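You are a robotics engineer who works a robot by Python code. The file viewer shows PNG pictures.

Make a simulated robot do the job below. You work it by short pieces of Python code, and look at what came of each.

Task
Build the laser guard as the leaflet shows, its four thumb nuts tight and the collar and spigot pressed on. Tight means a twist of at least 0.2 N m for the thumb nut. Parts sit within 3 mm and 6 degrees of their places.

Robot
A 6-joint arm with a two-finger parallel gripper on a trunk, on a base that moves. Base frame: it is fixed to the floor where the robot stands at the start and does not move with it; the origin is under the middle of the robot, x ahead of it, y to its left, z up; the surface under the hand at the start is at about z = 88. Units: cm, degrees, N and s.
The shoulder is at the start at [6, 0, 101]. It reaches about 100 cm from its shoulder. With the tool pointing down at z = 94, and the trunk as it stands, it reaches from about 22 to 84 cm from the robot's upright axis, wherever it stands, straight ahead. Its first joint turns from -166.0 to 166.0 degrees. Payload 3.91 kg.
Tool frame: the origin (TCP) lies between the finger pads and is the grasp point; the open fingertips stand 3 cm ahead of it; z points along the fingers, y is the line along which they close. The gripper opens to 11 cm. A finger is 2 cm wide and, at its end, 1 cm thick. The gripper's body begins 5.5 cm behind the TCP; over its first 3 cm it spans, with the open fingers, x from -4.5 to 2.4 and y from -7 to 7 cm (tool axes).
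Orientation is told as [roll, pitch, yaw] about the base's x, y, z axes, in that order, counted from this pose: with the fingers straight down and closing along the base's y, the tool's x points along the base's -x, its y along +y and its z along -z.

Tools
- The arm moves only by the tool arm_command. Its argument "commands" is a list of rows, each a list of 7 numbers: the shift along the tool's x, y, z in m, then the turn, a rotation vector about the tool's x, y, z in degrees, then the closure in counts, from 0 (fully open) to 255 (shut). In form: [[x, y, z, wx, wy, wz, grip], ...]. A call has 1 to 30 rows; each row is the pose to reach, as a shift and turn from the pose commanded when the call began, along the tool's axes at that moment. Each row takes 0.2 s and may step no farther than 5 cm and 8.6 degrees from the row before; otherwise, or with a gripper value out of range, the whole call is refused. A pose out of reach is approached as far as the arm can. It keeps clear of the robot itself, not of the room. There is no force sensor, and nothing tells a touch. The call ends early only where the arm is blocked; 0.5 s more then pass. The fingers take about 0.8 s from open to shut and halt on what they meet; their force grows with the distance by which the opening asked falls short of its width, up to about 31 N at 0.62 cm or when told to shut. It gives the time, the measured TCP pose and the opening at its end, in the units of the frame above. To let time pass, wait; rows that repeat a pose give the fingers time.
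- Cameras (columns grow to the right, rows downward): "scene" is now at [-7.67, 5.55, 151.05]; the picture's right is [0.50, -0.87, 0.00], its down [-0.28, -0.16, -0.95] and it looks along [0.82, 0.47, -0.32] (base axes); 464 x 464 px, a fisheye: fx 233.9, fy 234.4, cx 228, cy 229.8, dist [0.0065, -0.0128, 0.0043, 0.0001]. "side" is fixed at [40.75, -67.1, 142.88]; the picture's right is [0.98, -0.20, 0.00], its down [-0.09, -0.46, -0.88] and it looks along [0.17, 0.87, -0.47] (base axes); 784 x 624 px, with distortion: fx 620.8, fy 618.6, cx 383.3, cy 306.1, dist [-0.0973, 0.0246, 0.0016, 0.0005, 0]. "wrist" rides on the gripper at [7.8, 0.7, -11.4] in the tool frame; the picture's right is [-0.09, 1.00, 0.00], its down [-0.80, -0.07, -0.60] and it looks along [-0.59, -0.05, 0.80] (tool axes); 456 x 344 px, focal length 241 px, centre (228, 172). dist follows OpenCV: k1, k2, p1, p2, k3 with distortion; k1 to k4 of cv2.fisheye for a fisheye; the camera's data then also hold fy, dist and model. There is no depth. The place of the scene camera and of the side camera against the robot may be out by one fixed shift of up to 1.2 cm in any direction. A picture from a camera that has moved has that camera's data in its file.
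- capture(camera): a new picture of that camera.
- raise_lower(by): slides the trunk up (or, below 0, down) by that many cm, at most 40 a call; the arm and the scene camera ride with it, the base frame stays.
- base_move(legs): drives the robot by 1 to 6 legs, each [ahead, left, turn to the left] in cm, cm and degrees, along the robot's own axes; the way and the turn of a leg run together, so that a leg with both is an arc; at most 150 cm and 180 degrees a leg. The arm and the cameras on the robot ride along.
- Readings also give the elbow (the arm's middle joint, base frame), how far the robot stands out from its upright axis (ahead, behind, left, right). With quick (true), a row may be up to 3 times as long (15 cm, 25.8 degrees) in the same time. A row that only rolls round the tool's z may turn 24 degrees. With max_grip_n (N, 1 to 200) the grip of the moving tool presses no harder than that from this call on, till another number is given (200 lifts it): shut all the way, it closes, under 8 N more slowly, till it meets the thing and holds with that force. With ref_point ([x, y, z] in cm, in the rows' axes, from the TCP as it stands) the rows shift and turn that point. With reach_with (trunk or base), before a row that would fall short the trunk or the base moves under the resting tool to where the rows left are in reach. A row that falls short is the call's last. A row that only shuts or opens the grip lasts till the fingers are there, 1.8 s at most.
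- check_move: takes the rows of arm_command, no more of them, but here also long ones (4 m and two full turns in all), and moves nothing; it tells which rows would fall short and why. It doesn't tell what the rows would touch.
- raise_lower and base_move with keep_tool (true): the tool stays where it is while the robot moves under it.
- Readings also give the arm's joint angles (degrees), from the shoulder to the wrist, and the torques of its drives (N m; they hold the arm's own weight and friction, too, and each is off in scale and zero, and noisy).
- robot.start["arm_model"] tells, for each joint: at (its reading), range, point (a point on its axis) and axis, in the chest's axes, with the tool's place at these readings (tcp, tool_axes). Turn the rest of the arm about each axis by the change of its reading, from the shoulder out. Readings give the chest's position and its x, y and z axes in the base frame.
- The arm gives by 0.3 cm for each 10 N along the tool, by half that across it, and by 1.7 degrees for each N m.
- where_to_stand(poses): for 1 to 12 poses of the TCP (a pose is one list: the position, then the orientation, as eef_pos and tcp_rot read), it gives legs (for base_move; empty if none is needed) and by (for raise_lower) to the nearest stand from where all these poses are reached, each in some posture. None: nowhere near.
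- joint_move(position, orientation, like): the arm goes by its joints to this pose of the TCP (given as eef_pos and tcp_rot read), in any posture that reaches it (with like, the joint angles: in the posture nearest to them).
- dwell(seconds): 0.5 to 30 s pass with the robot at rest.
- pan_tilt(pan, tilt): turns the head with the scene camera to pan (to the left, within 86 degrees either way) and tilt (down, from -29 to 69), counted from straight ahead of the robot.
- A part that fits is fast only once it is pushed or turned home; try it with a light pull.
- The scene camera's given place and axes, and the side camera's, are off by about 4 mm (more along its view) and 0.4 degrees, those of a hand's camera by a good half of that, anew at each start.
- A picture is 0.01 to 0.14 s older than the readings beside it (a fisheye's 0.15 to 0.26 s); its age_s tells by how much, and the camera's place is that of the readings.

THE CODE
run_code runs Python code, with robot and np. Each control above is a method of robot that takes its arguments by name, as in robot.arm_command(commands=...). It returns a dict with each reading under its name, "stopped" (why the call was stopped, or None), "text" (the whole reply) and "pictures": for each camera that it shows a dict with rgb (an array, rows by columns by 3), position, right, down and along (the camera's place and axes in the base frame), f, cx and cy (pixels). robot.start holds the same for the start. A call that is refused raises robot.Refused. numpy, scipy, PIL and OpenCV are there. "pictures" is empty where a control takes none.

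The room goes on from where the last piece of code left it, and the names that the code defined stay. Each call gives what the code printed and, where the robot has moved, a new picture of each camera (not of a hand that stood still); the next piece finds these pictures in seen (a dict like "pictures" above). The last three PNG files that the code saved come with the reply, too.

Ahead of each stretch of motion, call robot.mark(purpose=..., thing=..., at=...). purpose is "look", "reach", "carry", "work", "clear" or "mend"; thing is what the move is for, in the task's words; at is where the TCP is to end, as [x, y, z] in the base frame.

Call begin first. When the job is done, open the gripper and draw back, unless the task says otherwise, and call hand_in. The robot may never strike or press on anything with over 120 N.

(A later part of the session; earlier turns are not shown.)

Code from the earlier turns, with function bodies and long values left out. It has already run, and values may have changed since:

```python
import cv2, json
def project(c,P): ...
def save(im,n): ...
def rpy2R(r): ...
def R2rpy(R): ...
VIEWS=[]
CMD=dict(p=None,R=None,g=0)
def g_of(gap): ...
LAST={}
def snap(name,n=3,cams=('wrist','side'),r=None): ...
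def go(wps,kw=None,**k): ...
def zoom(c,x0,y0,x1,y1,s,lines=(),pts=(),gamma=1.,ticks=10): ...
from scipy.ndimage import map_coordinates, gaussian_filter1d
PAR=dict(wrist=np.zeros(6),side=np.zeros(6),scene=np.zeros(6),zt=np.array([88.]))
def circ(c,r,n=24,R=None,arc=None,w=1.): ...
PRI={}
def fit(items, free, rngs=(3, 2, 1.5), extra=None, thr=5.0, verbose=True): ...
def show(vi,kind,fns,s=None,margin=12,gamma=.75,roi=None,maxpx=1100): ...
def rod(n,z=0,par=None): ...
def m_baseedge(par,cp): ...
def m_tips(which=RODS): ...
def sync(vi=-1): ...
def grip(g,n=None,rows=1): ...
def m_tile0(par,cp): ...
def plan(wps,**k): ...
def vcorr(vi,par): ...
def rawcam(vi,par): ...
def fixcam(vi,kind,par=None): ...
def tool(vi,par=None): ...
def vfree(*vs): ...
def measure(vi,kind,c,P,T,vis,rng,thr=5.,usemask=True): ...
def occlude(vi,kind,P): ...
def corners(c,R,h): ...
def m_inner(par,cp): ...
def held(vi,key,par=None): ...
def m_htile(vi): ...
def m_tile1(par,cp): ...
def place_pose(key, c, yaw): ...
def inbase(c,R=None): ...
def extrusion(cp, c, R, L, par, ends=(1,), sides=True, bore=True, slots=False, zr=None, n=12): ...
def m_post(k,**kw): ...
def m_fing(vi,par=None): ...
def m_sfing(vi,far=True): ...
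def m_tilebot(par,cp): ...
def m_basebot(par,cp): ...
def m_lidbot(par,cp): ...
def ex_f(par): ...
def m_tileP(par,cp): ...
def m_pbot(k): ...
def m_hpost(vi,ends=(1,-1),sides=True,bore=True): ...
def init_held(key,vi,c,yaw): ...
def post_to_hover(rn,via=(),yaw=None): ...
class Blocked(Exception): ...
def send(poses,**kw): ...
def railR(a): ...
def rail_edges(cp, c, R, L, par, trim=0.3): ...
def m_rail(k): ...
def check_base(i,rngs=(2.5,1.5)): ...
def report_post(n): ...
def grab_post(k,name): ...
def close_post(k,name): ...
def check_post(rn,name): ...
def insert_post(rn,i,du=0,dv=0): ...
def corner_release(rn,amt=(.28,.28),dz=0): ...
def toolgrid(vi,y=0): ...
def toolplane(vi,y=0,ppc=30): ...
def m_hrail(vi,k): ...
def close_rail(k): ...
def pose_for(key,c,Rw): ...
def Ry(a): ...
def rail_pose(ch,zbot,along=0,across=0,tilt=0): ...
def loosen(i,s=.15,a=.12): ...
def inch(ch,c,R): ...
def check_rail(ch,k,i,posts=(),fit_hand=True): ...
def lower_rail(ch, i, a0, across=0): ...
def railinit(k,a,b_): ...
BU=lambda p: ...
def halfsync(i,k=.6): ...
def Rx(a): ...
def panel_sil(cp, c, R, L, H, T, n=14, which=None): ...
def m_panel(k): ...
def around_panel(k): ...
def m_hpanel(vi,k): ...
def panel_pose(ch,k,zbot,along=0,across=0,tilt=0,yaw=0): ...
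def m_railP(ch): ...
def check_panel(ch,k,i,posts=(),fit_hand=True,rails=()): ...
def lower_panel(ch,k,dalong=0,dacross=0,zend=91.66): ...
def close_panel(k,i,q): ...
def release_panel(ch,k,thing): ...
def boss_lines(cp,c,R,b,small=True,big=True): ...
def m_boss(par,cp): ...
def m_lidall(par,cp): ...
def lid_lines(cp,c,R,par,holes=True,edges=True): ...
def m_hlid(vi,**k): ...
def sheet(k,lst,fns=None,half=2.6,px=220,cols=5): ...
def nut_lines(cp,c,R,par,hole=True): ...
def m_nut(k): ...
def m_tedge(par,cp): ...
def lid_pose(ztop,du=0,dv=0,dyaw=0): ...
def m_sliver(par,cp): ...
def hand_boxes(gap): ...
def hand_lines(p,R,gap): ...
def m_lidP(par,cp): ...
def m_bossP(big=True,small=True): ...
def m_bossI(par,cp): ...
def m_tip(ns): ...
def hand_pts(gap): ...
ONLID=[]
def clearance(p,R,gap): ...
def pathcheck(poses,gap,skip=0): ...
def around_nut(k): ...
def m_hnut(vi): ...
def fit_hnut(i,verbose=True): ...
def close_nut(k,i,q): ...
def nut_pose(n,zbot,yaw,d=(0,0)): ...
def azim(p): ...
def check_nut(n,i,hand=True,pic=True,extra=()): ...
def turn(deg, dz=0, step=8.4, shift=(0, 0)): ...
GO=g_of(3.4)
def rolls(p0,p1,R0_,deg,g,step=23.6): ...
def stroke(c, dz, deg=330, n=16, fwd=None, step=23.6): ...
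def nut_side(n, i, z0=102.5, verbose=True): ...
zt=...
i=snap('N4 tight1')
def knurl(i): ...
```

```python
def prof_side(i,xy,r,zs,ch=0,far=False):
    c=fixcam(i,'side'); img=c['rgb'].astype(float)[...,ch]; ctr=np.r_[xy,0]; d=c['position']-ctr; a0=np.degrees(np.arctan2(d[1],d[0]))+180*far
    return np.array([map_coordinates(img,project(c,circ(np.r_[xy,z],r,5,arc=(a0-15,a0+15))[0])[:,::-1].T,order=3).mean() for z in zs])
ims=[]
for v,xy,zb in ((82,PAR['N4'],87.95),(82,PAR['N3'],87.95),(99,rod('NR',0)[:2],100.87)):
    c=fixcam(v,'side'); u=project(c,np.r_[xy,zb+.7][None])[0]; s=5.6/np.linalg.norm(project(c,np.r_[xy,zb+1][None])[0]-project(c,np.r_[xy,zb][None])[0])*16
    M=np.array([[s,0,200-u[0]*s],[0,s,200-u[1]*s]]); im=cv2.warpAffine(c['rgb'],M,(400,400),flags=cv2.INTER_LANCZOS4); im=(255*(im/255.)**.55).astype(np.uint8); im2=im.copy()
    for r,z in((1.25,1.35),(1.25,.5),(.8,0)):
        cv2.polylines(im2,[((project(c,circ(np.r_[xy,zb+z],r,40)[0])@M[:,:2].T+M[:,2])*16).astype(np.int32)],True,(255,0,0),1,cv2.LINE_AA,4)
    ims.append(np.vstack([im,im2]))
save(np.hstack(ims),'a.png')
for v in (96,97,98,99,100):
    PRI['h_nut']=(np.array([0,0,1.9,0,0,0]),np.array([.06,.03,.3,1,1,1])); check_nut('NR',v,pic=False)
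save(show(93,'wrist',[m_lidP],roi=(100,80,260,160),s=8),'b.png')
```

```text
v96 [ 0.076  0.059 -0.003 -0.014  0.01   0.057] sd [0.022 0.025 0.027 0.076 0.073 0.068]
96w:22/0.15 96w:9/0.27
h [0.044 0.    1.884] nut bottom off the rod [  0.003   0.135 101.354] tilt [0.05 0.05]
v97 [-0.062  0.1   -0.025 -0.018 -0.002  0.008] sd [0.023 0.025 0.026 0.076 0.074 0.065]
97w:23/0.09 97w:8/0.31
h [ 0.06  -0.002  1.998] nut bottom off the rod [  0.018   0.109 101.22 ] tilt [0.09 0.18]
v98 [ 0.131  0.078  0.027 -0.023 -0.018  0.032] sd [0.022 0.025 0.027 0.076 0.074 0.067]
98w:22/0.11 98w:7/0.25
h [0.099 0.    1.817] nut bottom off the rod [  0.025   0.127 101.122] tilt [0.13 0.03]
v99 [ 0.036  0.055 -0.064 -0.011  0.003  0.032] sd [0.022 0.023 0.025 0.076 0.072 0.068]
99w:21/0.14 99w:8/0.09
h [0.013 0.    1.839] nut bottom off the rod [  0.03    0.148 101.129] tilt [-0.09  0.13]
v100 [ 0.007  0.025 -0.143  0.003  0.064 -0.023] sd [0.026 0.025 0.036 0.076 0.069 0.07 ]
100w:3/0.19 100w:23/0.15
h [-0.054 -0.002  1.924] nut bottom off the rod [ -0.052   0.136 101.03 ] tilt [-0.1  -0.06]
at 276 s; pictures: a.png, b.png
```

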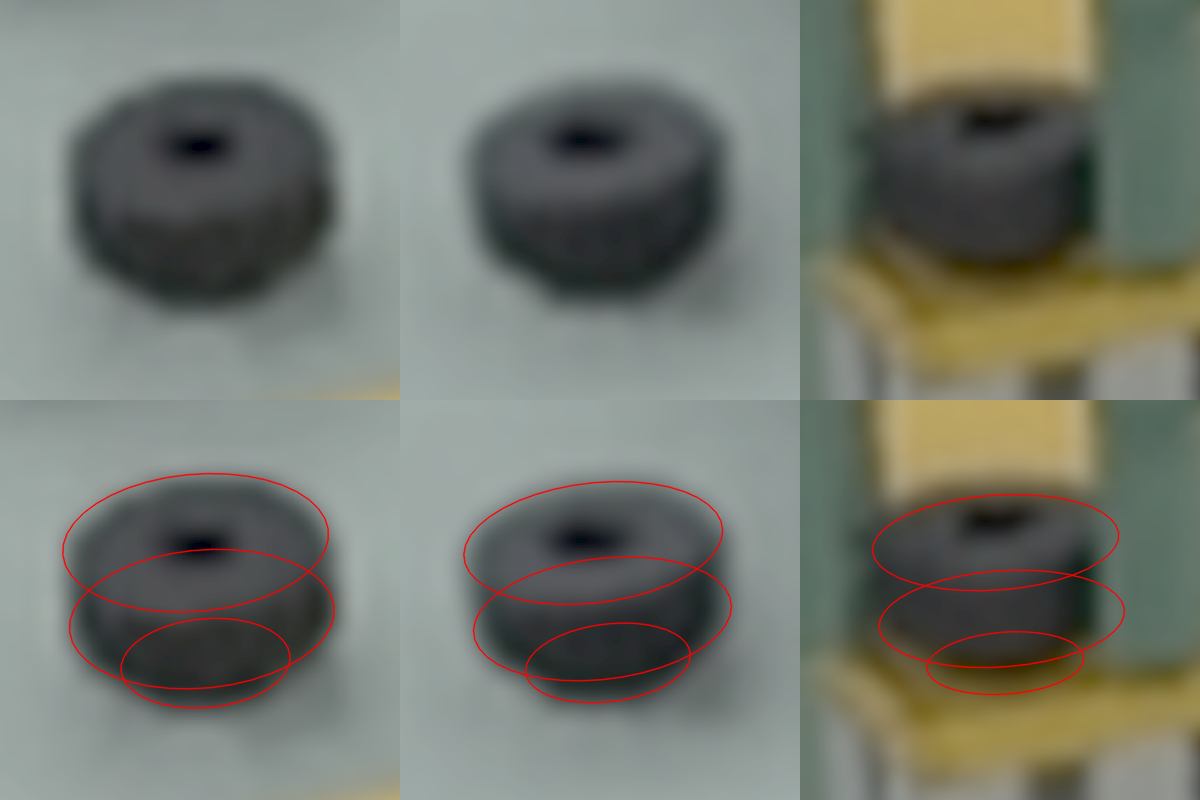

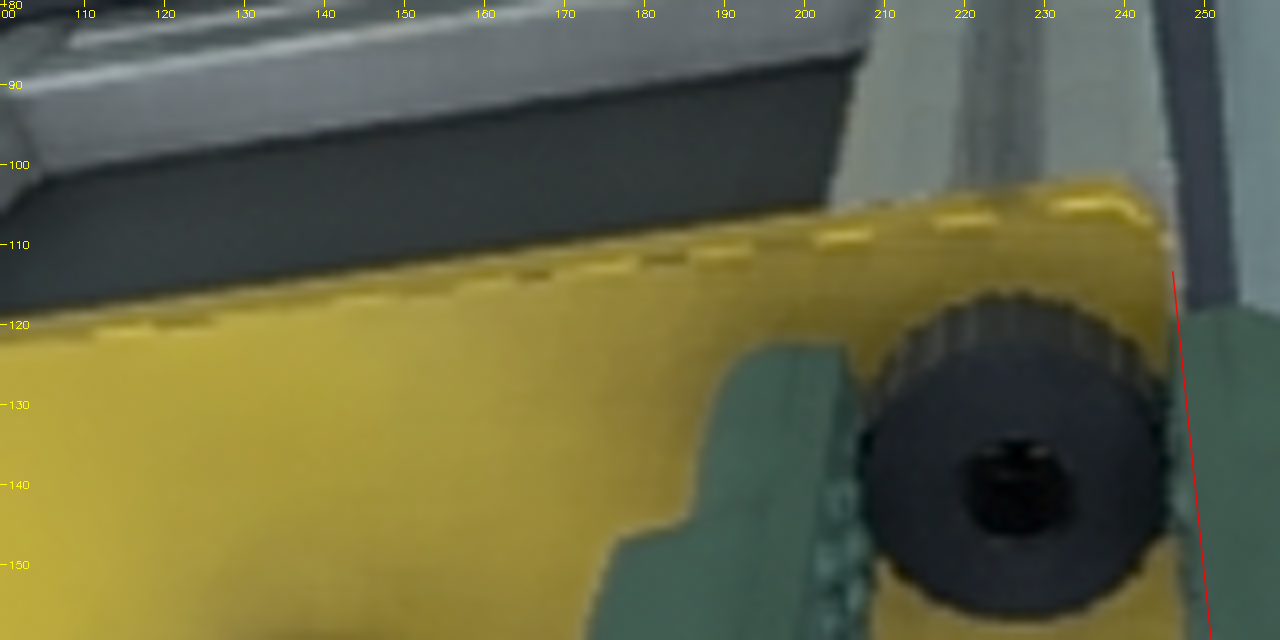

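```python
def rim_profile(i,c,R,r=1.25,z=0.,A=np.arange(0,360,1.)):
    cam=fixcam(i,'wrist'); img=cam['rgb'].astype(float).mean(2)
    P=c+(np.c_[r*np.cos(np.radians(A)),r*np.sin(np.radians(A)),0*A+z])@R.T; uv=project(cam,P)
    return map_coordinates(img,[uv[:,1],uv[:,0]],order=3)
for v in (19,20,22):
    PAR['tmp']=PAR['N2'].copy(); fit([(v,'wrist',m_nut('tmp'))],dict(tmp=None),verbose=False)
    pr=rim_profile(v,np.r_[PAR['tmp'],89.2],np.eye(3)); F=np.abs(np.fft.rfft(pr-pr.mean())); o=np.argsort(-F[10:])[:4]+10; print(v,o,F[o].round(0))
def knurl_phase(i,N):
    fit_hnut(i,verbose=False); c,_=held(i,'h_nut'); R=tool(i)[1]; A=np.arange(-52,52.1,1.)
    pr=np.mean([rim_profile(i,c,R,1.24,z,A) for z in(.25,.4,.55)],0); pr=pr-gaussian_filter1d(pr,8)
    f=(pr*np.hanning(len(A))*np.exp(-1j*np.radians(A)*N)).sum(); return round(np.degrees(np.angle(f))/N,1),round(abs(f),1)
ia=snap('N4 before',n=8)
send(rolls(CMD['p'].copy(),CMD['p'].copy(),CMD['R'],37,255,8))
ib=snap('N4 tight2',n=8)
for N in (20,24,28,30,32,36): print(N,knurl_phase(ia,N),knurl_phase(ib,N))
save(np.hstack([knurl(ia),knurl(ib)]),'a.png')
```

```text
19 [24 12 13 22] [1140.  492.  445.  416.]
20 [24 22 14 23] [1107.  499.  430.  393.]
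22 [24 10 25 23] [808. 431. 392. 384.]
view 101 N4 before tool [ 42.08  30.13 104.45] [ -0.06  -0.11 -43.52] | cmd [ 42.11  29.99 104.4 ] [  0.   0. -44.] | err [-0.03  0.14  0.05] gap 2.45
t 277.8 eef [42.1, 29.82, 104.4] [0.1, 0.0, -80.7] gap 2.47 q [-59.4, 10.6, 0.0, 103.4, -0.1, 65.8, 140.1] tq [2.21, -7.14, -0.81, -4.38, -0.33, 1.17, -0.03]
view 102 N4 tight2 tool [ 42.05  30.08 104.5 ] [  0.15  -0.07 -80.65] | cmd [ 42.11  29.99 104.4 ] [  0.   0. -81.] | err [-0.06  0.09  0.1 ] gap 2.47
20 (np.float64(-4.7), np.float64(39.0)) (np.float64(-5.4), np.float64(31.4))
24 (np.float64(-1.7), np.float64(38.4)) (np.float64(1.1), np.float64(35.3))
28 (np.float64(0.9), np.float64(36.0)) (np.float64(1.8), np.float64(39.8))
30 (np.float64(2.0), np.float64(20.7)) (np.float64(1.9), np.float64(18.2))
32 (np.float64(3.6), np.float64(15.7)) (np.float64(1.5), np.float64(5.7))
36 (np.float64(-4.8), np.float64(8.8)) (np.float64(0.1), np.float64(9.0))
at 278 s; pictures: scene, wrist, side, a.png
```

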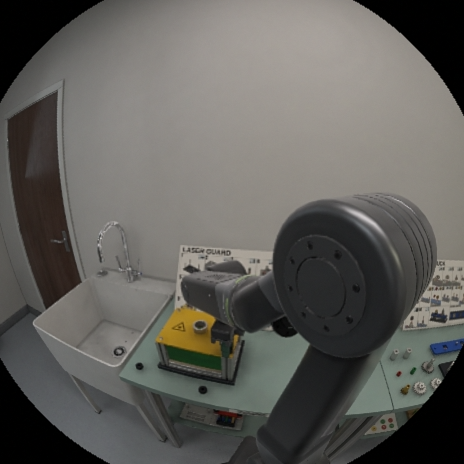

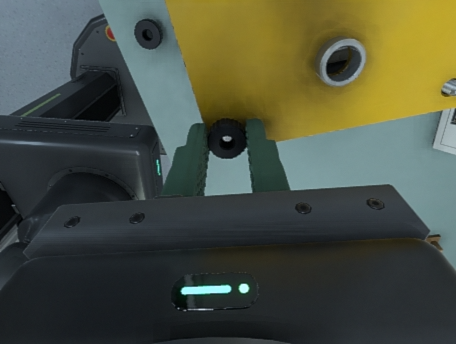

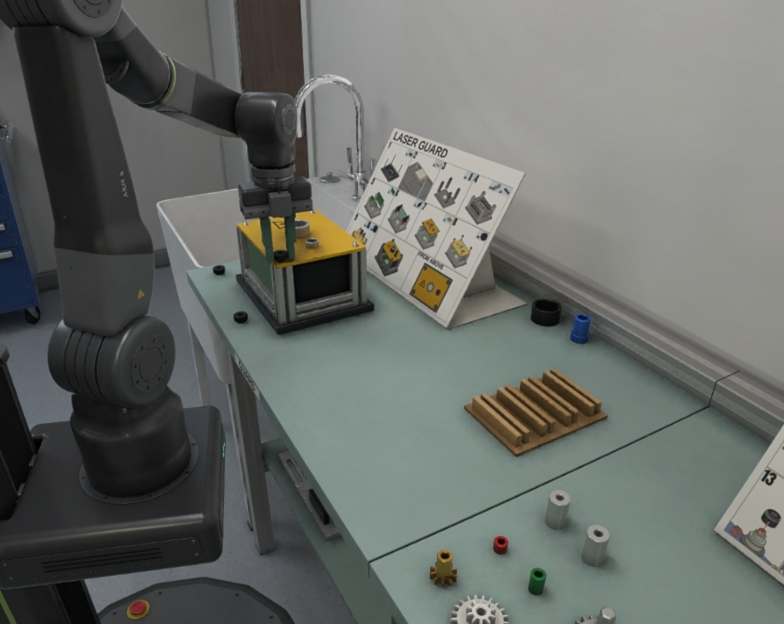

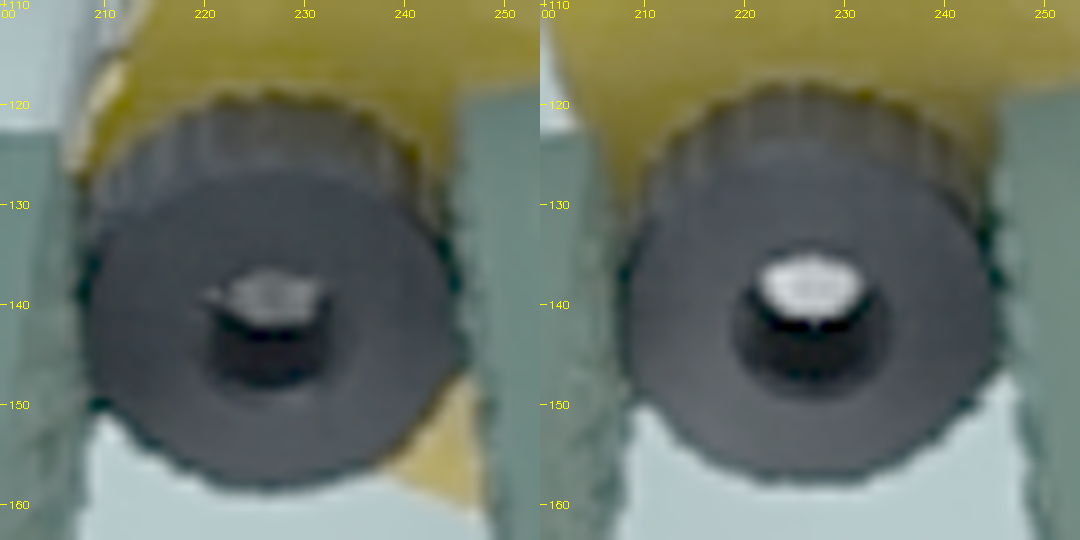

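```python
def knurl_phase(i,N=24,verbose=True):
    fit_hnut(i,verbose=False); c,_=held(i,'h_nut'); R=tool(i)[1]; cam=fixcam(i,'wrist'); img=cam['rgb'].astype(float)@[.3,.59,.11]; out=[]
    for A,z in((np.arange(125,235.1,1.),0.03),(np.arange(-55,55.1,1.),.83)):
        rs=np.arange(1.05,1.46,.02); Pm=np.array([rim_profile(i,c,R,r,z,A) for r in rs])
        lo=gaussian_filter1d(Pm[:3].mean(0),6); hi=gaussian_filter1d(Pm[-3:].mean(0),6); e=(hi-Pm).sum(0)/(hi-lo+1e-6)*.02
        e=e-gaussian_filter1d(e,7); w=np.hanning(len(A)); f=(e*w*np.exp(-1j*np.radians(A)*N)).sum()/w.sum()*2; out.append(f)
    yaw=R2rpy(R)[2]
    # ridge angle in the tool (clockwise from above), and in the room
    a=[(-np.degrees(np.angle(f))/N)%15 for f in out]
    if verbose: print(i,'in tool',np.round(a,1),'amp',np.round(np.abs(out),3),'in room',np.round((np.array(a)-yaw)%15,1))
    return (np.array(a)-yaw)%15
for v in (90,91,92,93,94,95,96,97,98,99,101,102): knurl_phase(v)
```

```text
90 in tool [6.4 6.5] amp [0.01  0.024] in room [1.6 1.7]
91 in tool [3.2 6.2] amp [0.116 0.033] in room [5.3 8.2]
92 in tool [4.  9.2] amp [0.02  0.051] in room [ 5.6 10.9]
93 in tool [9.2 9.2] amp [0.01  0.038] in room [10.2 10.2]
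94 in tool [9.2 9.3] amp [0.017 0.034] in room [10.2 10.2]
95 in tool [9.4 9.4] amp [0.014 0.034] in room [10.4 10.4]
96 in tool [8.4 9. ] amp [0.013 0.02 ] in room [ 9.6 10.2]
97 in tool [8.8 8.7] amp [0.016 0.033] in room [9.8 9.7]
98 in tool [9.5 9.2] amp [0.01  0.038] in room [10.5 10.3]
99 in tool [7.1 5.8] amp [0.008 0.027] in room [7.9 6.6]
101 in tool [6.5 6.2] amp [0.007 0.038] in room [5.  4.7]
102 in tool [6.4 6.1] amp [0.012 0.033] in room [12.  11.8]
at 278 s; pictures: none, as the robot has not moved
```

```python
send(rolls(CMD['p'].copy(),CMD['p'].copy(),CMD['R'],10,255,5))
ic=snap('N4 tight3',n=8); knurl_phase(ib); knurl_phase(ic); print(nut_side('NR',ib),nut_side('NR',ic))
```

```text
t 278.4 eef [41.92, 30.06, 104.43] [0.4, 0.1, -90.1] gap 2.45 q [-59.6, 10.5, 0.0, 103.5, -0.4, 65.6, 150.0] tq [1.44, -6.52, -0.71, -3.89, 0.25, 1.26, 0.12]
view 103 N4 tight3 tool [ 42.1   29.99 104.52] [  0.45  -0.05 -90.21] | cmd [ 42.11  29.99 104.4 ] [  0.   0. -91.] | err [-0.01 -0.    0.12] gap 2.45
102 in tool [6.4 6.1] amp [0.012 0.033] in room [12.  11.8]
103 in tool [11.9 11.1] amp [0.011 0.029] in room [12.1 11.3]
102.40784650640205 102.40814433481655
at 278 s; pictures: scene, wrist, side
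```

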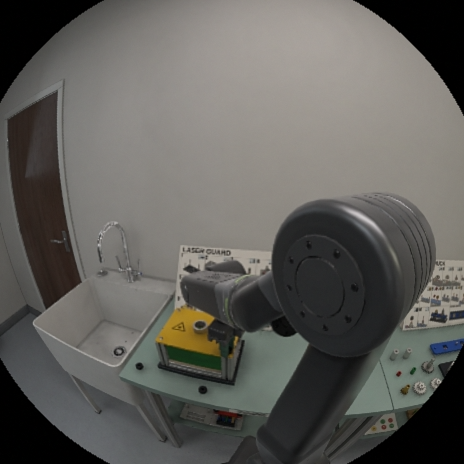

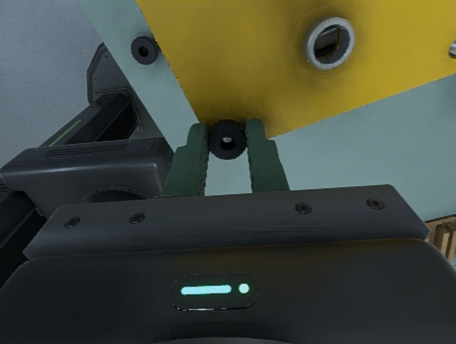

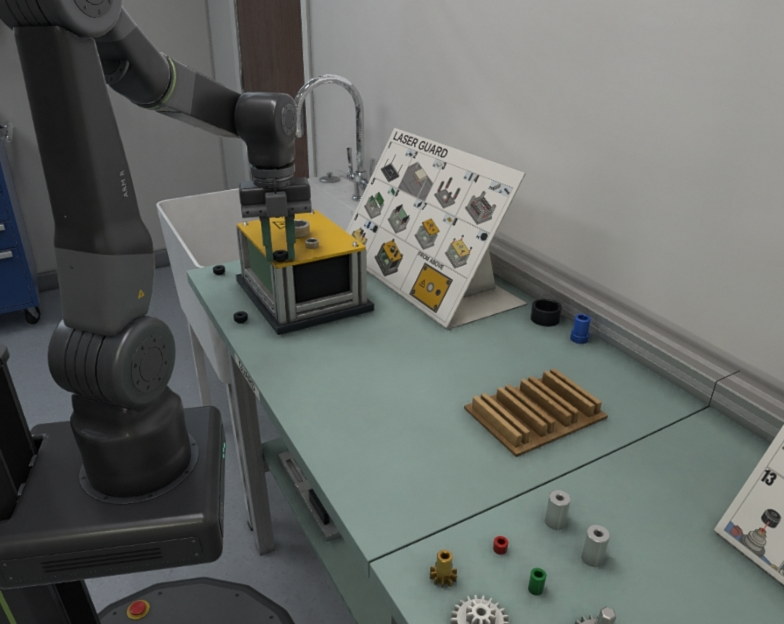

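```python
ONLID.append('NR')
for k in ('N1','N2','N3'):
    t=np.r_[PAR[k],91.3]; A=azim(t); print(k,'azim',round(A))
    print([(y,round(min(clearance(t,rpy2R([0,0,y]),3.8).values()),1)) for y in range(-100,250,10) if abs(A-y)<168 and min(clearance(t,rpy2R([0,0,y]),3.8).values())>.8])
print({n:round(azim(rod(n,0)),1) for n in ('FL','NL','FR','NR')})
```

```text
N1 azim 69
[(-90, np.float64(0.9)), (-80, np.float64(1.2)), (-70, np.float64(1.2)), (-60, np.float64(0.8)), (60, np.float64(1.0)), (70, np.float64(1.1))]
N2 azim 86
[(-80, np.float64(2.0)), (-70, np.float64(2.4)), (-60, np.float64(2.8)), (-50, np.float64(2.9)), (-40, np.float64(2.8)), (-30, np.float64(2.4)), (-20, np.float64(2.0)), (-10, np.float64(2.1)), (0, np.float64(2.3)), (10, np.float64(1.3)), (80, np.float64(1.4)), (90, np.float64(2.4)), (100, np.float64(2.2)), (110, np.float64(1.3)), (170, np.float64(1.1)), (180, np.float64(1.3)), (190, np.float64(1.3))]
N3 azim 74
[(200, np.float64(1.1)), (210, np.float64(1.1))]
{'FL': np.float64(64.7), 'NL': np.float64(76.9), 'FR': np.float64(47.4), 'NR': np.float64(59.1)}
at 278 s; pictures: none, as the robot has not moved
```

```python
def to_nut(k,yaw,mid=None):
    t=np.r_[PAR[k],91.33]; p0=CMD['p'].copy(); y0=R2rpy(CMD['R'])[2]; y0=y0+360*round((azim(p0)-LAST['r']['joint angles'][6]-y0)/360)
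    up=np.r_[p0[:2],108.3]; ov=np.r_[t[:2],108.]
    n=max(1,int(np.ceil(abs(yaw-y0)/120)))
    W=[(up,y0+np.clip(yaw-y0,-8,8),None,10)]+[(up+(ov-up)*j/n,y0+(yaw-y0)*j/n,g_of(3.8)) for j in range(1,n+1)]+[(t+[0,0,4],yaw,None,16),(t,yaw,None,6)]
    return t,W
robot.mark(purpose='clear',thing='thumb nut',at=list((CMD['p']+[0,0,4]).round(1)))
grip(GO)
t,W=to_nut('N1',65)
P=plan(W,blend=1.8,w=85); pathcheck(P,3.8,skip=3)
robot.mark(purpose='reach',thing='thumb nut',at=list(t.round(1)))
send(P)
i,q=around_nut('N1')
c=fixcam(i,'side'); u=project(c,rod('NR',101.5)[None])[0].round(); 
save(zoom(c,u[0]-20,u[1]-18,u[0]+20,u[1]+18,18,gamma=.6),'b.png'); print(nut_side('NR',i))
```

```text
t 279.6 eef [41.93, 30.0, 104.36] [0.1, -0.2, -90.9] gap 3.45 q [-59.5, 10.7, 0.0, 103.4, -0.1, 66.0, 150.4] tq [2.65, -6.5, -0.6, -6.75, -0.91, 0.63, -0.36]
19 rows; least clearance {'guard': (np.float64(1.18), 18), 'plate': (np.float64(1.79), 18), 'boss': (np.float64(1.94), 6), 'rods': (np.float64(2.36), 18)}
Traceback (most recent call last):
  File "code116", line 12, in <module>
    send(P)
    ~~~~^^^
  File "code30", line 10, in send
    r=robot.arm_command(commands=rows,**kw); LAST['r']=r
Refused: row 3 steps farther than a row can; nothing moved
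at 280 s; pictures: scene, wrist, side
```

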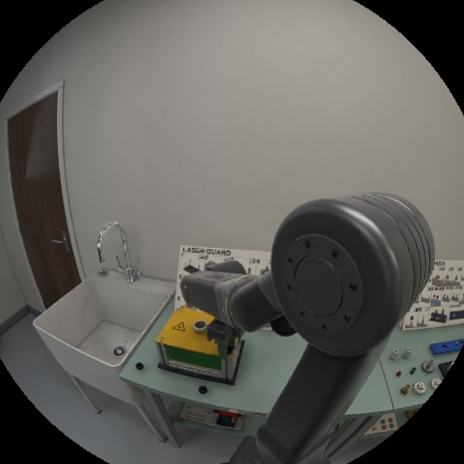

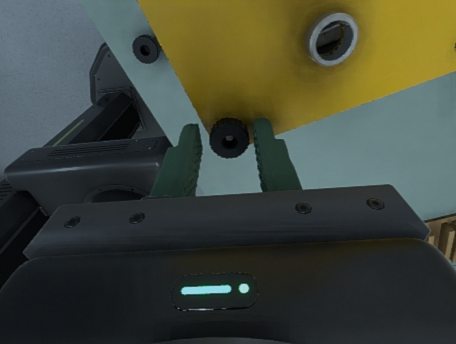

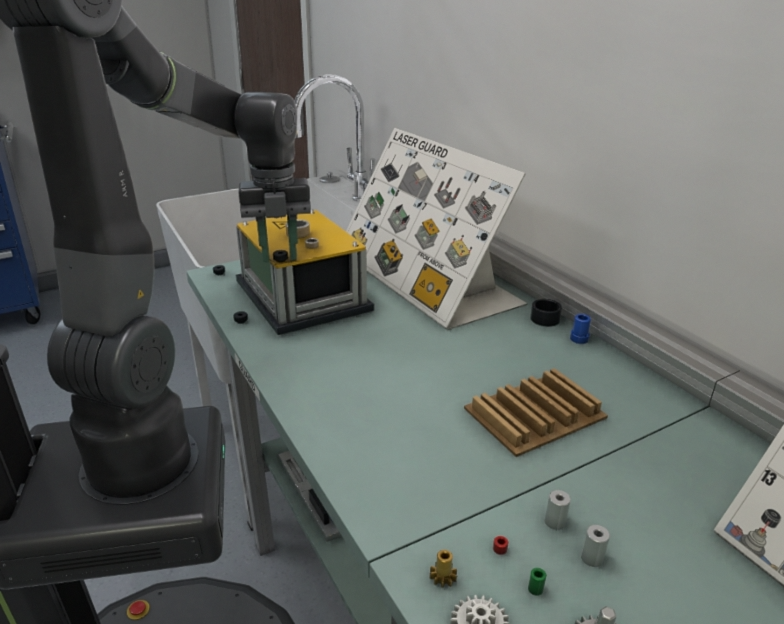

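```python
P=plan(W,blend=1.8,w=41); pathcheck(P,3.8,skip=3)
send(P)
i,q=around_nut('N1')
c=fixcam(i,'side'); u=project(c,rod('NR',101.5)[None])[0].round(); 
save(zoom(c,u[0]-20,u[1]-18,u[0]+20,u[1]+18,18,gamma=.6),'b.png'); print(nut_side('NR',i))
```

```text
28 rows; least clearance {'guard': (np.float64(1.18), 27), 'plate': (np.float64(1.79), 27), 'boss': (np.float64(1.94), 11), 'rods': (np.float64(2.36), 27)}
t 285.6 eef [48.19, 60.79, 91.35] [-0.1, -0.1, 65.1] gap 3.74 q [-68.7, 53.9, 0.0, 58.6, 0.0, 67.4, 3.8] tq [2.53, -24.42, -0.73, -6.6, -1.05, 0.53, -0.35]
view 104 N1 around tool [48.13 60.83 91.24] [-0.07  0.08 65.02] | cmd [48.16 60.62 91.33] [ 0.  0. 65.] | err [-0.03  0.21 -0.09] gap 3.74
tmp [48.125 60.626] sd [0.008 0.008]
104w:33/0.17
nut in the tool [ 0.19 -0.08  1.93]
102.41304496723163
at 286 s; pictures: scene, wrist, side, a.png, b.png
```

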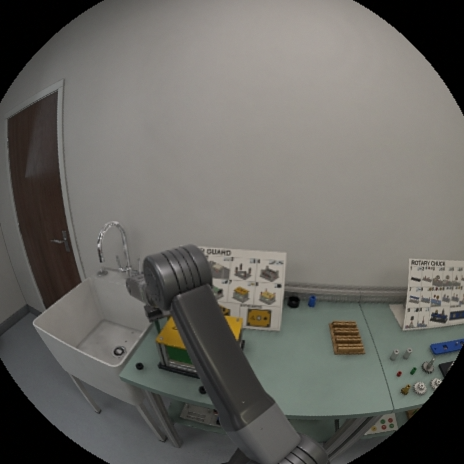

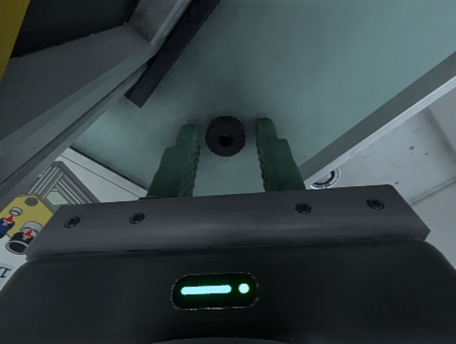

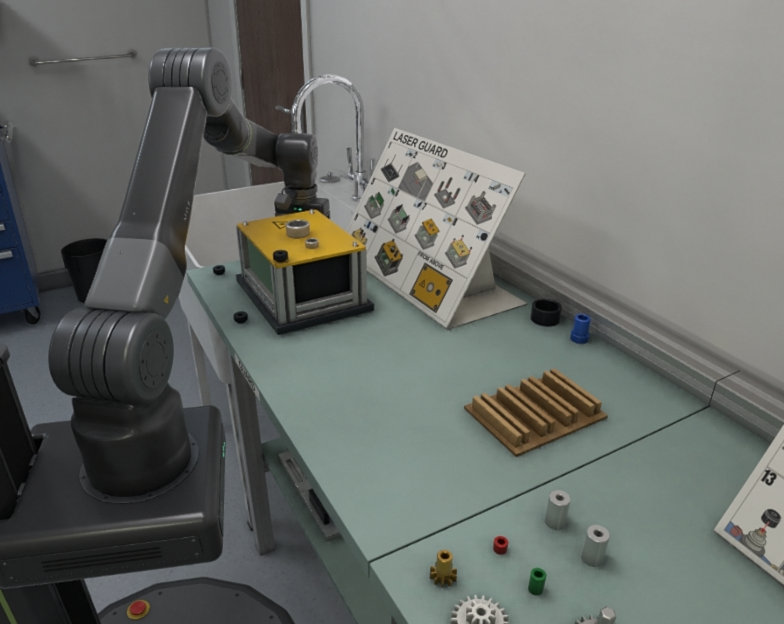

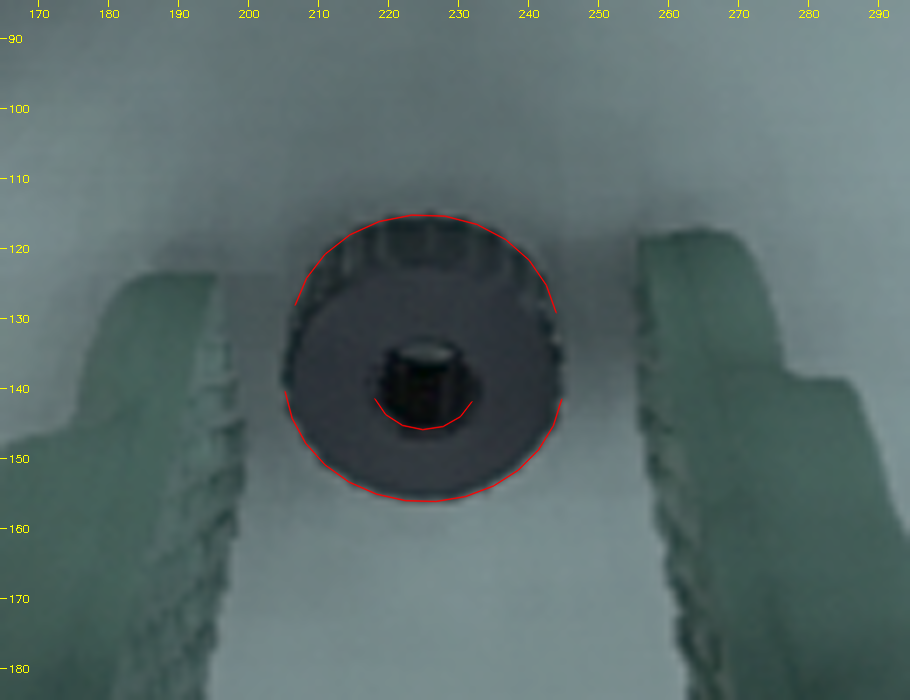

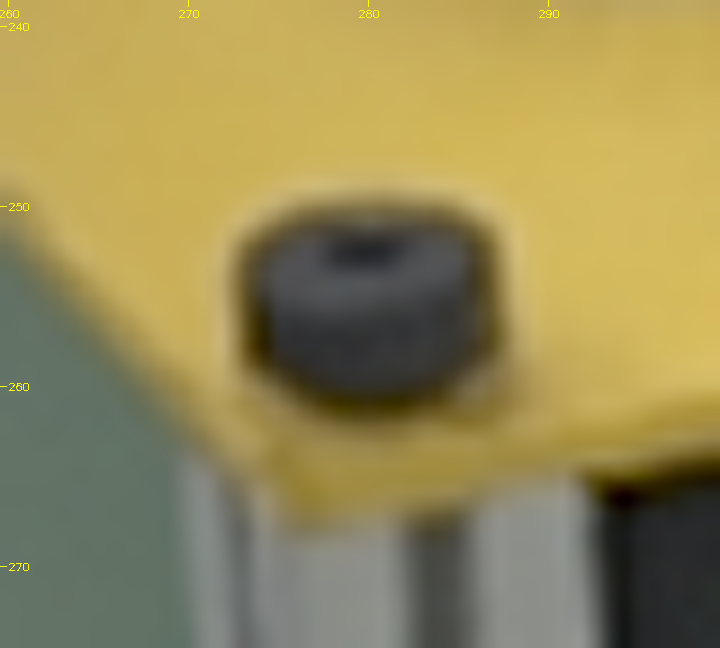

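```python
j=close_nut('N1',i,q)
Y0=65; pp=nut_pose('FL',101.61+.55,Y0); p0=CMD['p'].copy()
W=[(np.r_[p0[:2],107.],None,None,14),(pp+[0,0,1.6],Y0,None,12),(pp,Y0,None,4)]
P=plan(W,blend=1.8); pathcheck(P,2.5)
if 2.3<LAST['r']['finger_gap']<2.7:
    robot.mark(purpose='carry',thing='thumb nut',at=list(pp.round(1)))
    send(P)
    i=snap('N1 hover'); e=check_nut('FL',i)
    for v,ns in ((93,['FR']),(102,['FR']),(88,['NR','FL']),(87,['NR','FL'])):
        c=fixcam(v,'wrist')
        for n in ns:
            PAR['tmp']=rod(n,0)[:2].copy()
            m0=VIEWS[v]['mask']
            fit([(v,'wrist',lambda par,cp:[circ(np.r_[par['tmp'],101.61],.265,14)])],dict(tmp=None),rngs=(2,1.5,1),thr=2,verbose=False)
            print(v,n,(PAR['tmp']-rod(n,0)[:2]).round(3))
```

```text
t 286.3 eef [48.18, 60.95, 91.38] [-0.1, 0.0, 65.1] gap 2.46 q [-68.7, 54.0, 0.0, 58.3, 0.0, 67.6, 3.7] tq [2.12, -23.7, -0.65, -6.58, -0.99, 0.58, -0.3]
view 105 N1 gripped tool [48.2  60.91 91.31] [-0.15  0.06 65.1 ] | cmd [48.16 60.62 91.33] [ 0.  0. 65.] | err [ 0.04  0.29 -0.02] gap 2.46
h_nut [ 0.169 -0.003  1.989  0.     0.     0.   ] sd [0.019 0.01  0.033]
105w:33/0.14
12 rows; least clearance {'guard': (np.float64(1.48), 0), 'plate': (np.float64(2.52), 0), 'boss': (np.float64(6.62), 0), 'rods': (np.float64(1.19), 11)}
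t 289.0 eef [49.69, 53.4, 105.68] [-0.1, 0.0, 65.1] gap 2.46 q [-64.6, 38.7, 0.0, 61.8, 0.0, 79.5, -0.3] tq [1.53, -20.13, -0.66, -7.46, -1.12, 0.56, -0.22]
view 106 N1 hover tool [ 49.74  53.45 105.58] [ 0.    0.08 65.06] | cmd [ 49.65  53.43 105.5 ] [ 0.  0. 65.] | err [0.1  0.02 0.08] gap 2.46
v106 [-0.084 -0.007 -0.029 -0.007  0.007  0.025] sd [0.041 0.057 0.104 0.077 0.077 0.068]
106w:22/0.10 106w:0/0.00
h [0.175 0.001 1.987] nut bottom off the rod [ -0.      0.001 102.21 ] tilt [0.01 0.09]
93 FR [-0.036  0.073]
102 FR [0. 0.]
88 NR [-0.001 -0.011]
88 FL [0.025 0.024]
87 NR [-0.003 -0.005]
87 FL [0.023 0.013]
at 289 s; pictures: scene, wrist, side, a.png
```

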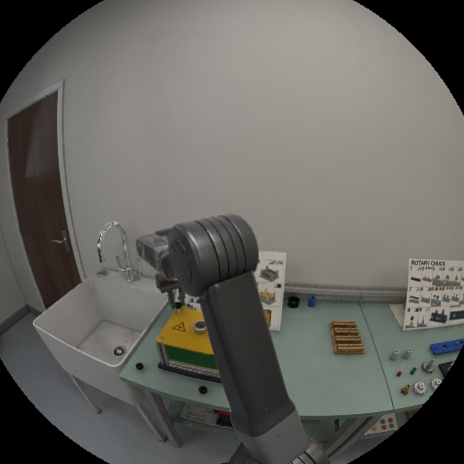

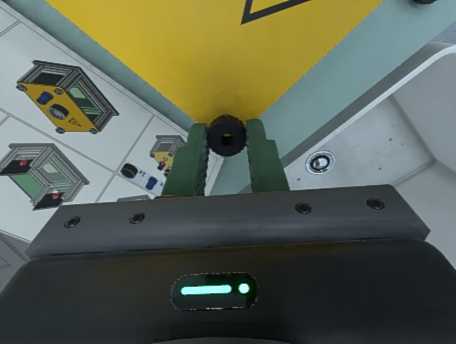

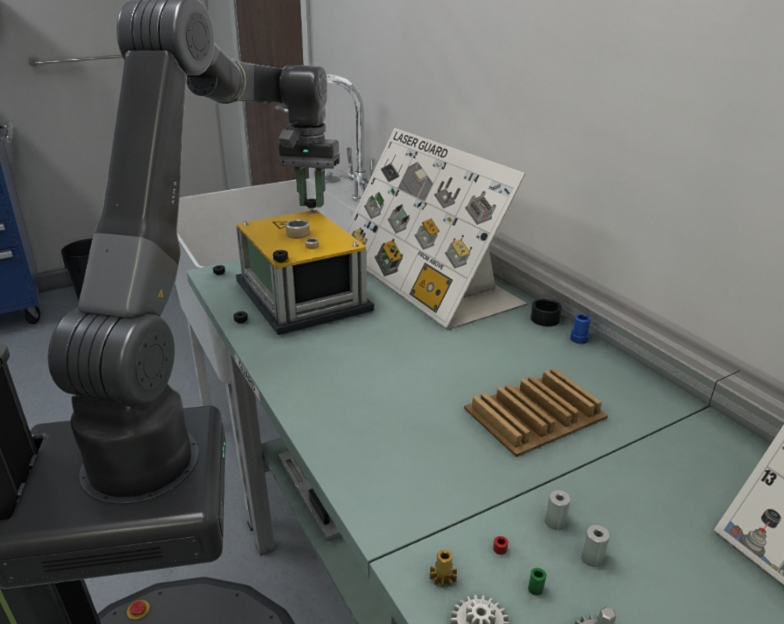

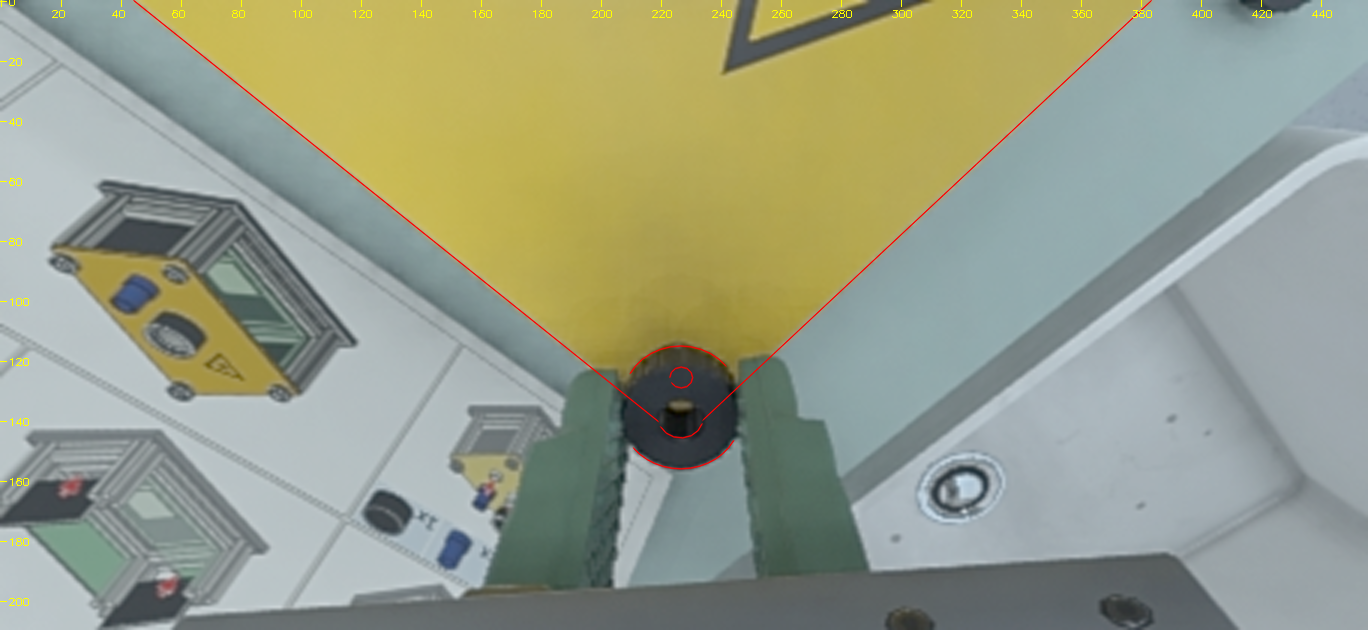

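```python
go([(CMD['p']+[0.01,.04,-.88],None,None,1.2)],blend=.1)
i=snap('N1 on rod'); e=check_nut('FL',i,pic=False); print(nut_side('FL',i))
def side_nut(n,i,name='b.png'):
    c=fixcam(i,'side'); u=project(c,rod(n,101.8)[None])[0].round(); save(zoom(c,u[0]-22,u[1]-18,u[0]+22,u[1]+18,16,[l[0] for l in m_tip([n])(PAR,c['position'])],gamma=.6),name)
side_nut('FL',i)
```

```text
t 290.0 eef [49.6, 53.44, 104.95] [0.0, 0.0, 65.1] gap 2.46 q [-64.6, 39.2, 0.0, 62.1, 0.0, 78.7, -0.4] tq [1.43, -15.24, -0.38, -6.24, -0.6, 0.11, -0.26]
view 107 N1 on rod tool [ 49.65  53.4  104.98] [ 0.03  0.1  65.07] | cmd [ 49.66  53.47 104.62] [ 0.  0. 65.] | err [-0.   -0.07  0.37] gap 2.46
v107 [-0.023  0.006 -0.004  0.001  0.001  0.007] sd [0.041 0.058 0.103 0.077 0.077 0.069]
107w:21/0.05 107w:0/0.00
h [ 0.263 -0.006  1.999] nut bottom off the rod [ -0.057  -0.117 101.633] tilt [0.03 0.09]
102.88670052834071
at 290 s; pictures: scene, wrist, side, b.png
```

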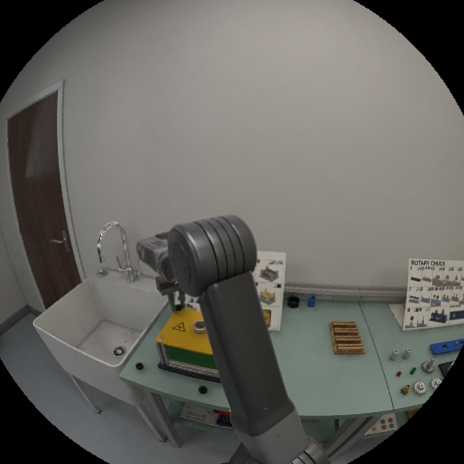

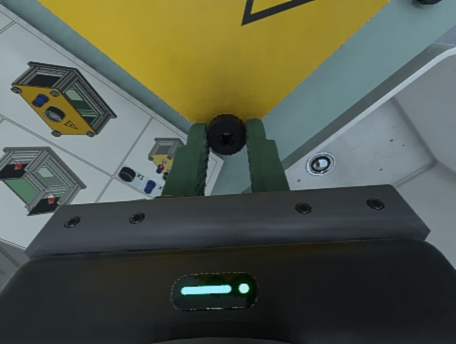

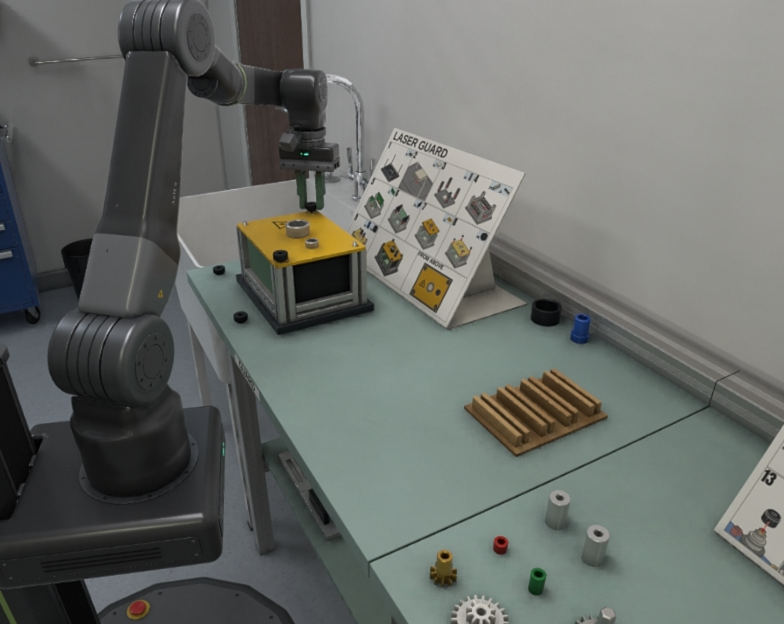

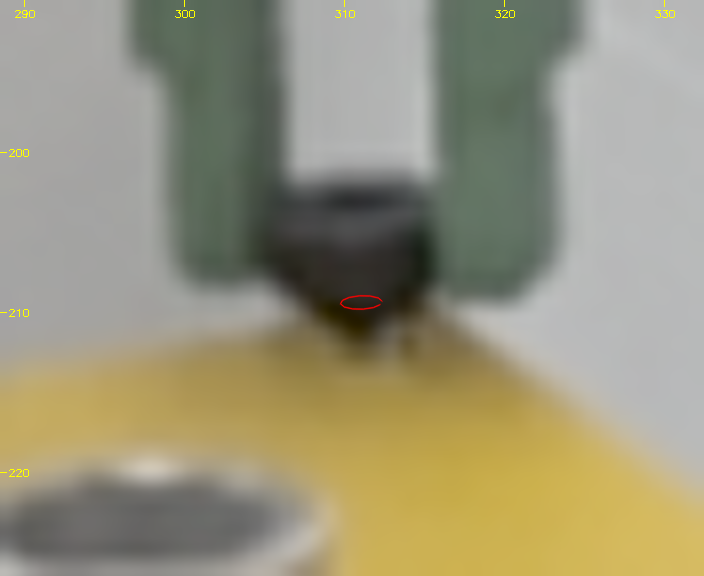

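```python
def first_stroke(n,shift):
    deg=168-LAST['r']['joint angles'][6]
    robot.mark(purpose='work',thing='thumb nut',at=list(CMD['p'].round(1)))
    try: turn(deg,step=16,shift=shift)
    except robot.Refused as ex: print('slow rows'); turn(deg,shift=shift)
    ia=snap(n+' turned',n=3); zc=np.mean([tool(ia)[0][2],VIEWS[ia]['p'][2]]); free=LAST['r']['joint torques']
    send([(np.r_[CMD['p'][:2],zc+.22],CMD['R'],CMD['g'])])
    i=snap(n+' pull',n=3); e=check_nut(n,i,pic=False); print('top',nut_side(n,ia),nut_side(n,i)); side_nut(n,i)
    return i
i=first_stroke('FL',(-.01,-.05))
```

```text
t 292.8 eef [49.55, 52.96, 104.83] [0.0, 0.1, -103.5] gap 2.46 q [-64.5, 38.4, 0.0, 63.5, 0.2, 78.0, 168.0] tq [1.67, -17.83, -0.66, -5.67, -1.03, 0.62, -0.24]
view 108 FL turned tool [ 49.6   52.99 104.87] [  -0.07    0.08 -103.52] | cmd [ 49.48  52.92 104.62] [   0.     0.  -103.4] | err [0.12 0.06 0.25] gap 2.46
t 293.2 eef [49.56, 52.97, 104.83] [-0.2, 0.0, -103.5] gap 2.46 q [-64.5, 38.4, 0.0, 63.4, 0.2, 78.2, 168.0] tq [3.34, -23.86, -0.63, -11.53, -2.06, 0.42, -0.21]
view 109 FL pull tool [ 49.54  52.98 104.95] [  -0.24   -0.15 -103.46] | cmd [ 49.48  52.92 105.07] [   0.     0.  -103.4] | err [ 0.05  0.05 -0.12] gap 2.46
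v109 [0. 0. 0. 0. 0. 0.] sd [0.12 0.12 0.12 0.08 0.08 0.08]
109w:0/0.00 109w:0/0.00
h [ 0.268 -0.     1.986] nut bottom off the rod [  0.007  -0.045 101.613] tilt [-0.24 -0.15]
top 102.82410572889195 102.82835005878779
at 293 s; pictures: scene, wrist, side, b.png
```

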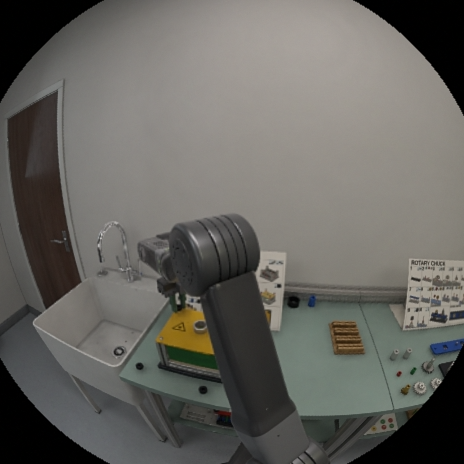

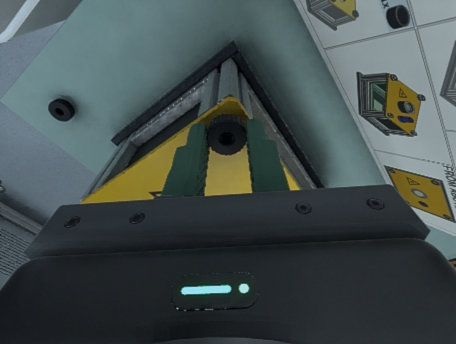

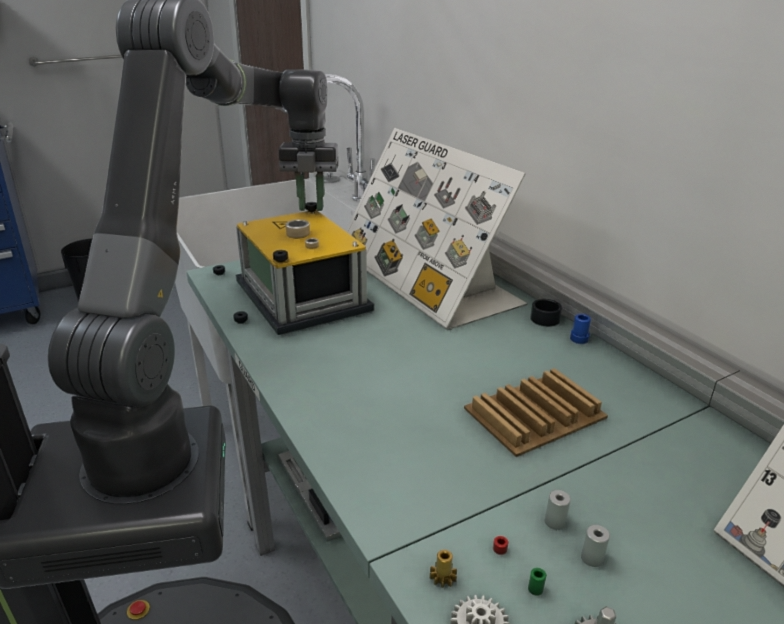

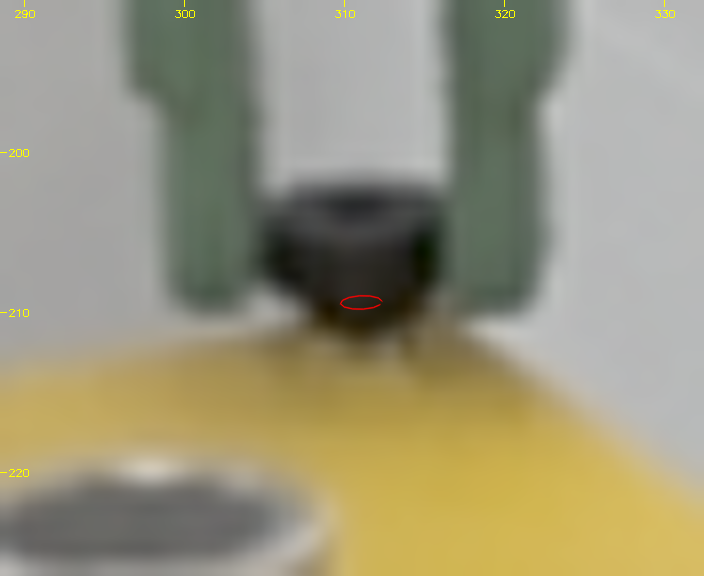

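```python
def stroke(c,dz,deg=334,n=200,fwd=None,step=23.9):
    fwd=deg if fwd is None else fwd
    P=[(CMD['p'].copy(),CMD['R'],GO)]+rolls(CMD['p'].copy(),np.array(c),CMD['R'],-deg,GO,23.9)
    R1=P[-1][1]; P+=[(np.array(c),R1,255)]+rolls(np.array(c),np.array(c)+[0,0,dz],R1,fwd,255,step)
    return send(P,max_grip_n=n)
def run_down(n,xy,zt,done,total=1440):
    while True:
        left=total+45-done
        if left>324: fwd=deg=334
        else: fwd=max(left,60); deg=fwd+10
        stroke([*xy,zt+1.99],-.125*min(fwd,max(0,total-done))/360,deg=deg,fwd=fwd)
        i=snap(n+' stroke',n=4); z=nut_side(n,i); tq=LAST['r']['joint torques'][6]; done+=fwd
        print('turned',done,'top',round(z,3),'sank',round(zt-z,3),'j7',tq); zt=z
        if fwd<334 or tq>-.12: return i,zt,done
def try_tight(n,i):
    a=knurl_phase(i); send(rolls(CMD['p'].copy(),CMD['p'].copy(),CMD['R'],10,255,5))
    j=snap(n+' tried',n=6); b_=knurl_phase(j); print('nut turned by',((b_-a+2.5)%15-2.5).round(1),'j7',LAST['r']['joint torques'][6],'top',nut_side(n,j)); side_nut(n,j); return j
PRI['h_nut']=(np.array([0,0,1.96,0,0,0]),np.array([.15,.03,.1,1,1,1]))
i,zt,done=run_down('FL',(49.58,53.22),102.825,168)
```

```text
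t 300.9 eef [49.54, 53.02, 104.73] [0.0, -0.2, -103.7] gap 2.46 q [-64.7, 38.8, 0.0, 63.0, 0.0, 78.2, 168.4] tq [0.29, -21.58, -0.68, -9.25, -1.05, 0.26, -0.3]
view 110 FL stroke tool [ 49.56  53.19 104.78] [   0.05   -0.11 -103.55] | cmd [ 49.58  53.22 104.7 ] [   0.     0.  -103.4] | err [-0.02 -0.03  0.08] gap 2.46
turned 502 top 102.724 sank 0.101 j7 -0.3
t 308.5 eef [49.63, 53.25, 104.58] [-0.1, 0.1, -103.5] gap 2.46 q [-64.6, 38.8, 0.0, 63.1, 0.1, 77.9, 168.1] tq [2.72, -20.38, -0.74, -7.22, -1.42, 0.58, -0.24]
view 111 FL stroke tool [ 49.64  53.25 104.59] [  -0.07    0.11 -103.45] | cmd [ 49.58  53.22 104.6 ] [   0.     0.  -103.4] | err [ 0.06  0.03 -0.01] gap 2.46
turned 836 top 102.616 sank 0.108 j7 -0.24
t 315.9 eef [49.48, 53.3, 104.56] [0.0, 0.1, -103.5] gap 2.44 q [-64.6, 38.9, 0.0, 63.2, 0.0, 77.7, 168.2] tq [0.64, -16.57, -0.66, -6.64, -0.43, 0.45, -0.22]
view 112 FL stroke tool [ 49.62  53.2  104.54] [   0.03    0.13 -103.45] | cmd [ 49.58  53.22 104.49] [   0.     0.  -103.4] | err [ 0.04 -0.02  0.05] gap 2.44
turned 1170 top 102.471 sank 0.144 j7 -0.22
t 323.8 eef [49.65, 53.14, 104.35] [0.0, -0.1, -93.0] gap 2.47 q [-64.7, 39.0, 0.0, 63.3, -0.1, 77.7, 157.8] tq [0.33, -20.16, -0.47, -6.69, -0.61, 0.89, -0.02]
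view 113 FL stroke tool [ 49.61  53.23 104.43] [ -0.02  -0.12 -92.98] | cmd [ 49.58  53.22 104.37] [  0.    0.  -93.4] | err [0.03 0.01 0.06] gap 2.47
turned 1485 top 102.424 sank 0.048 j7 -0.02
at 324 s; pictures: scene, wrist, side
```

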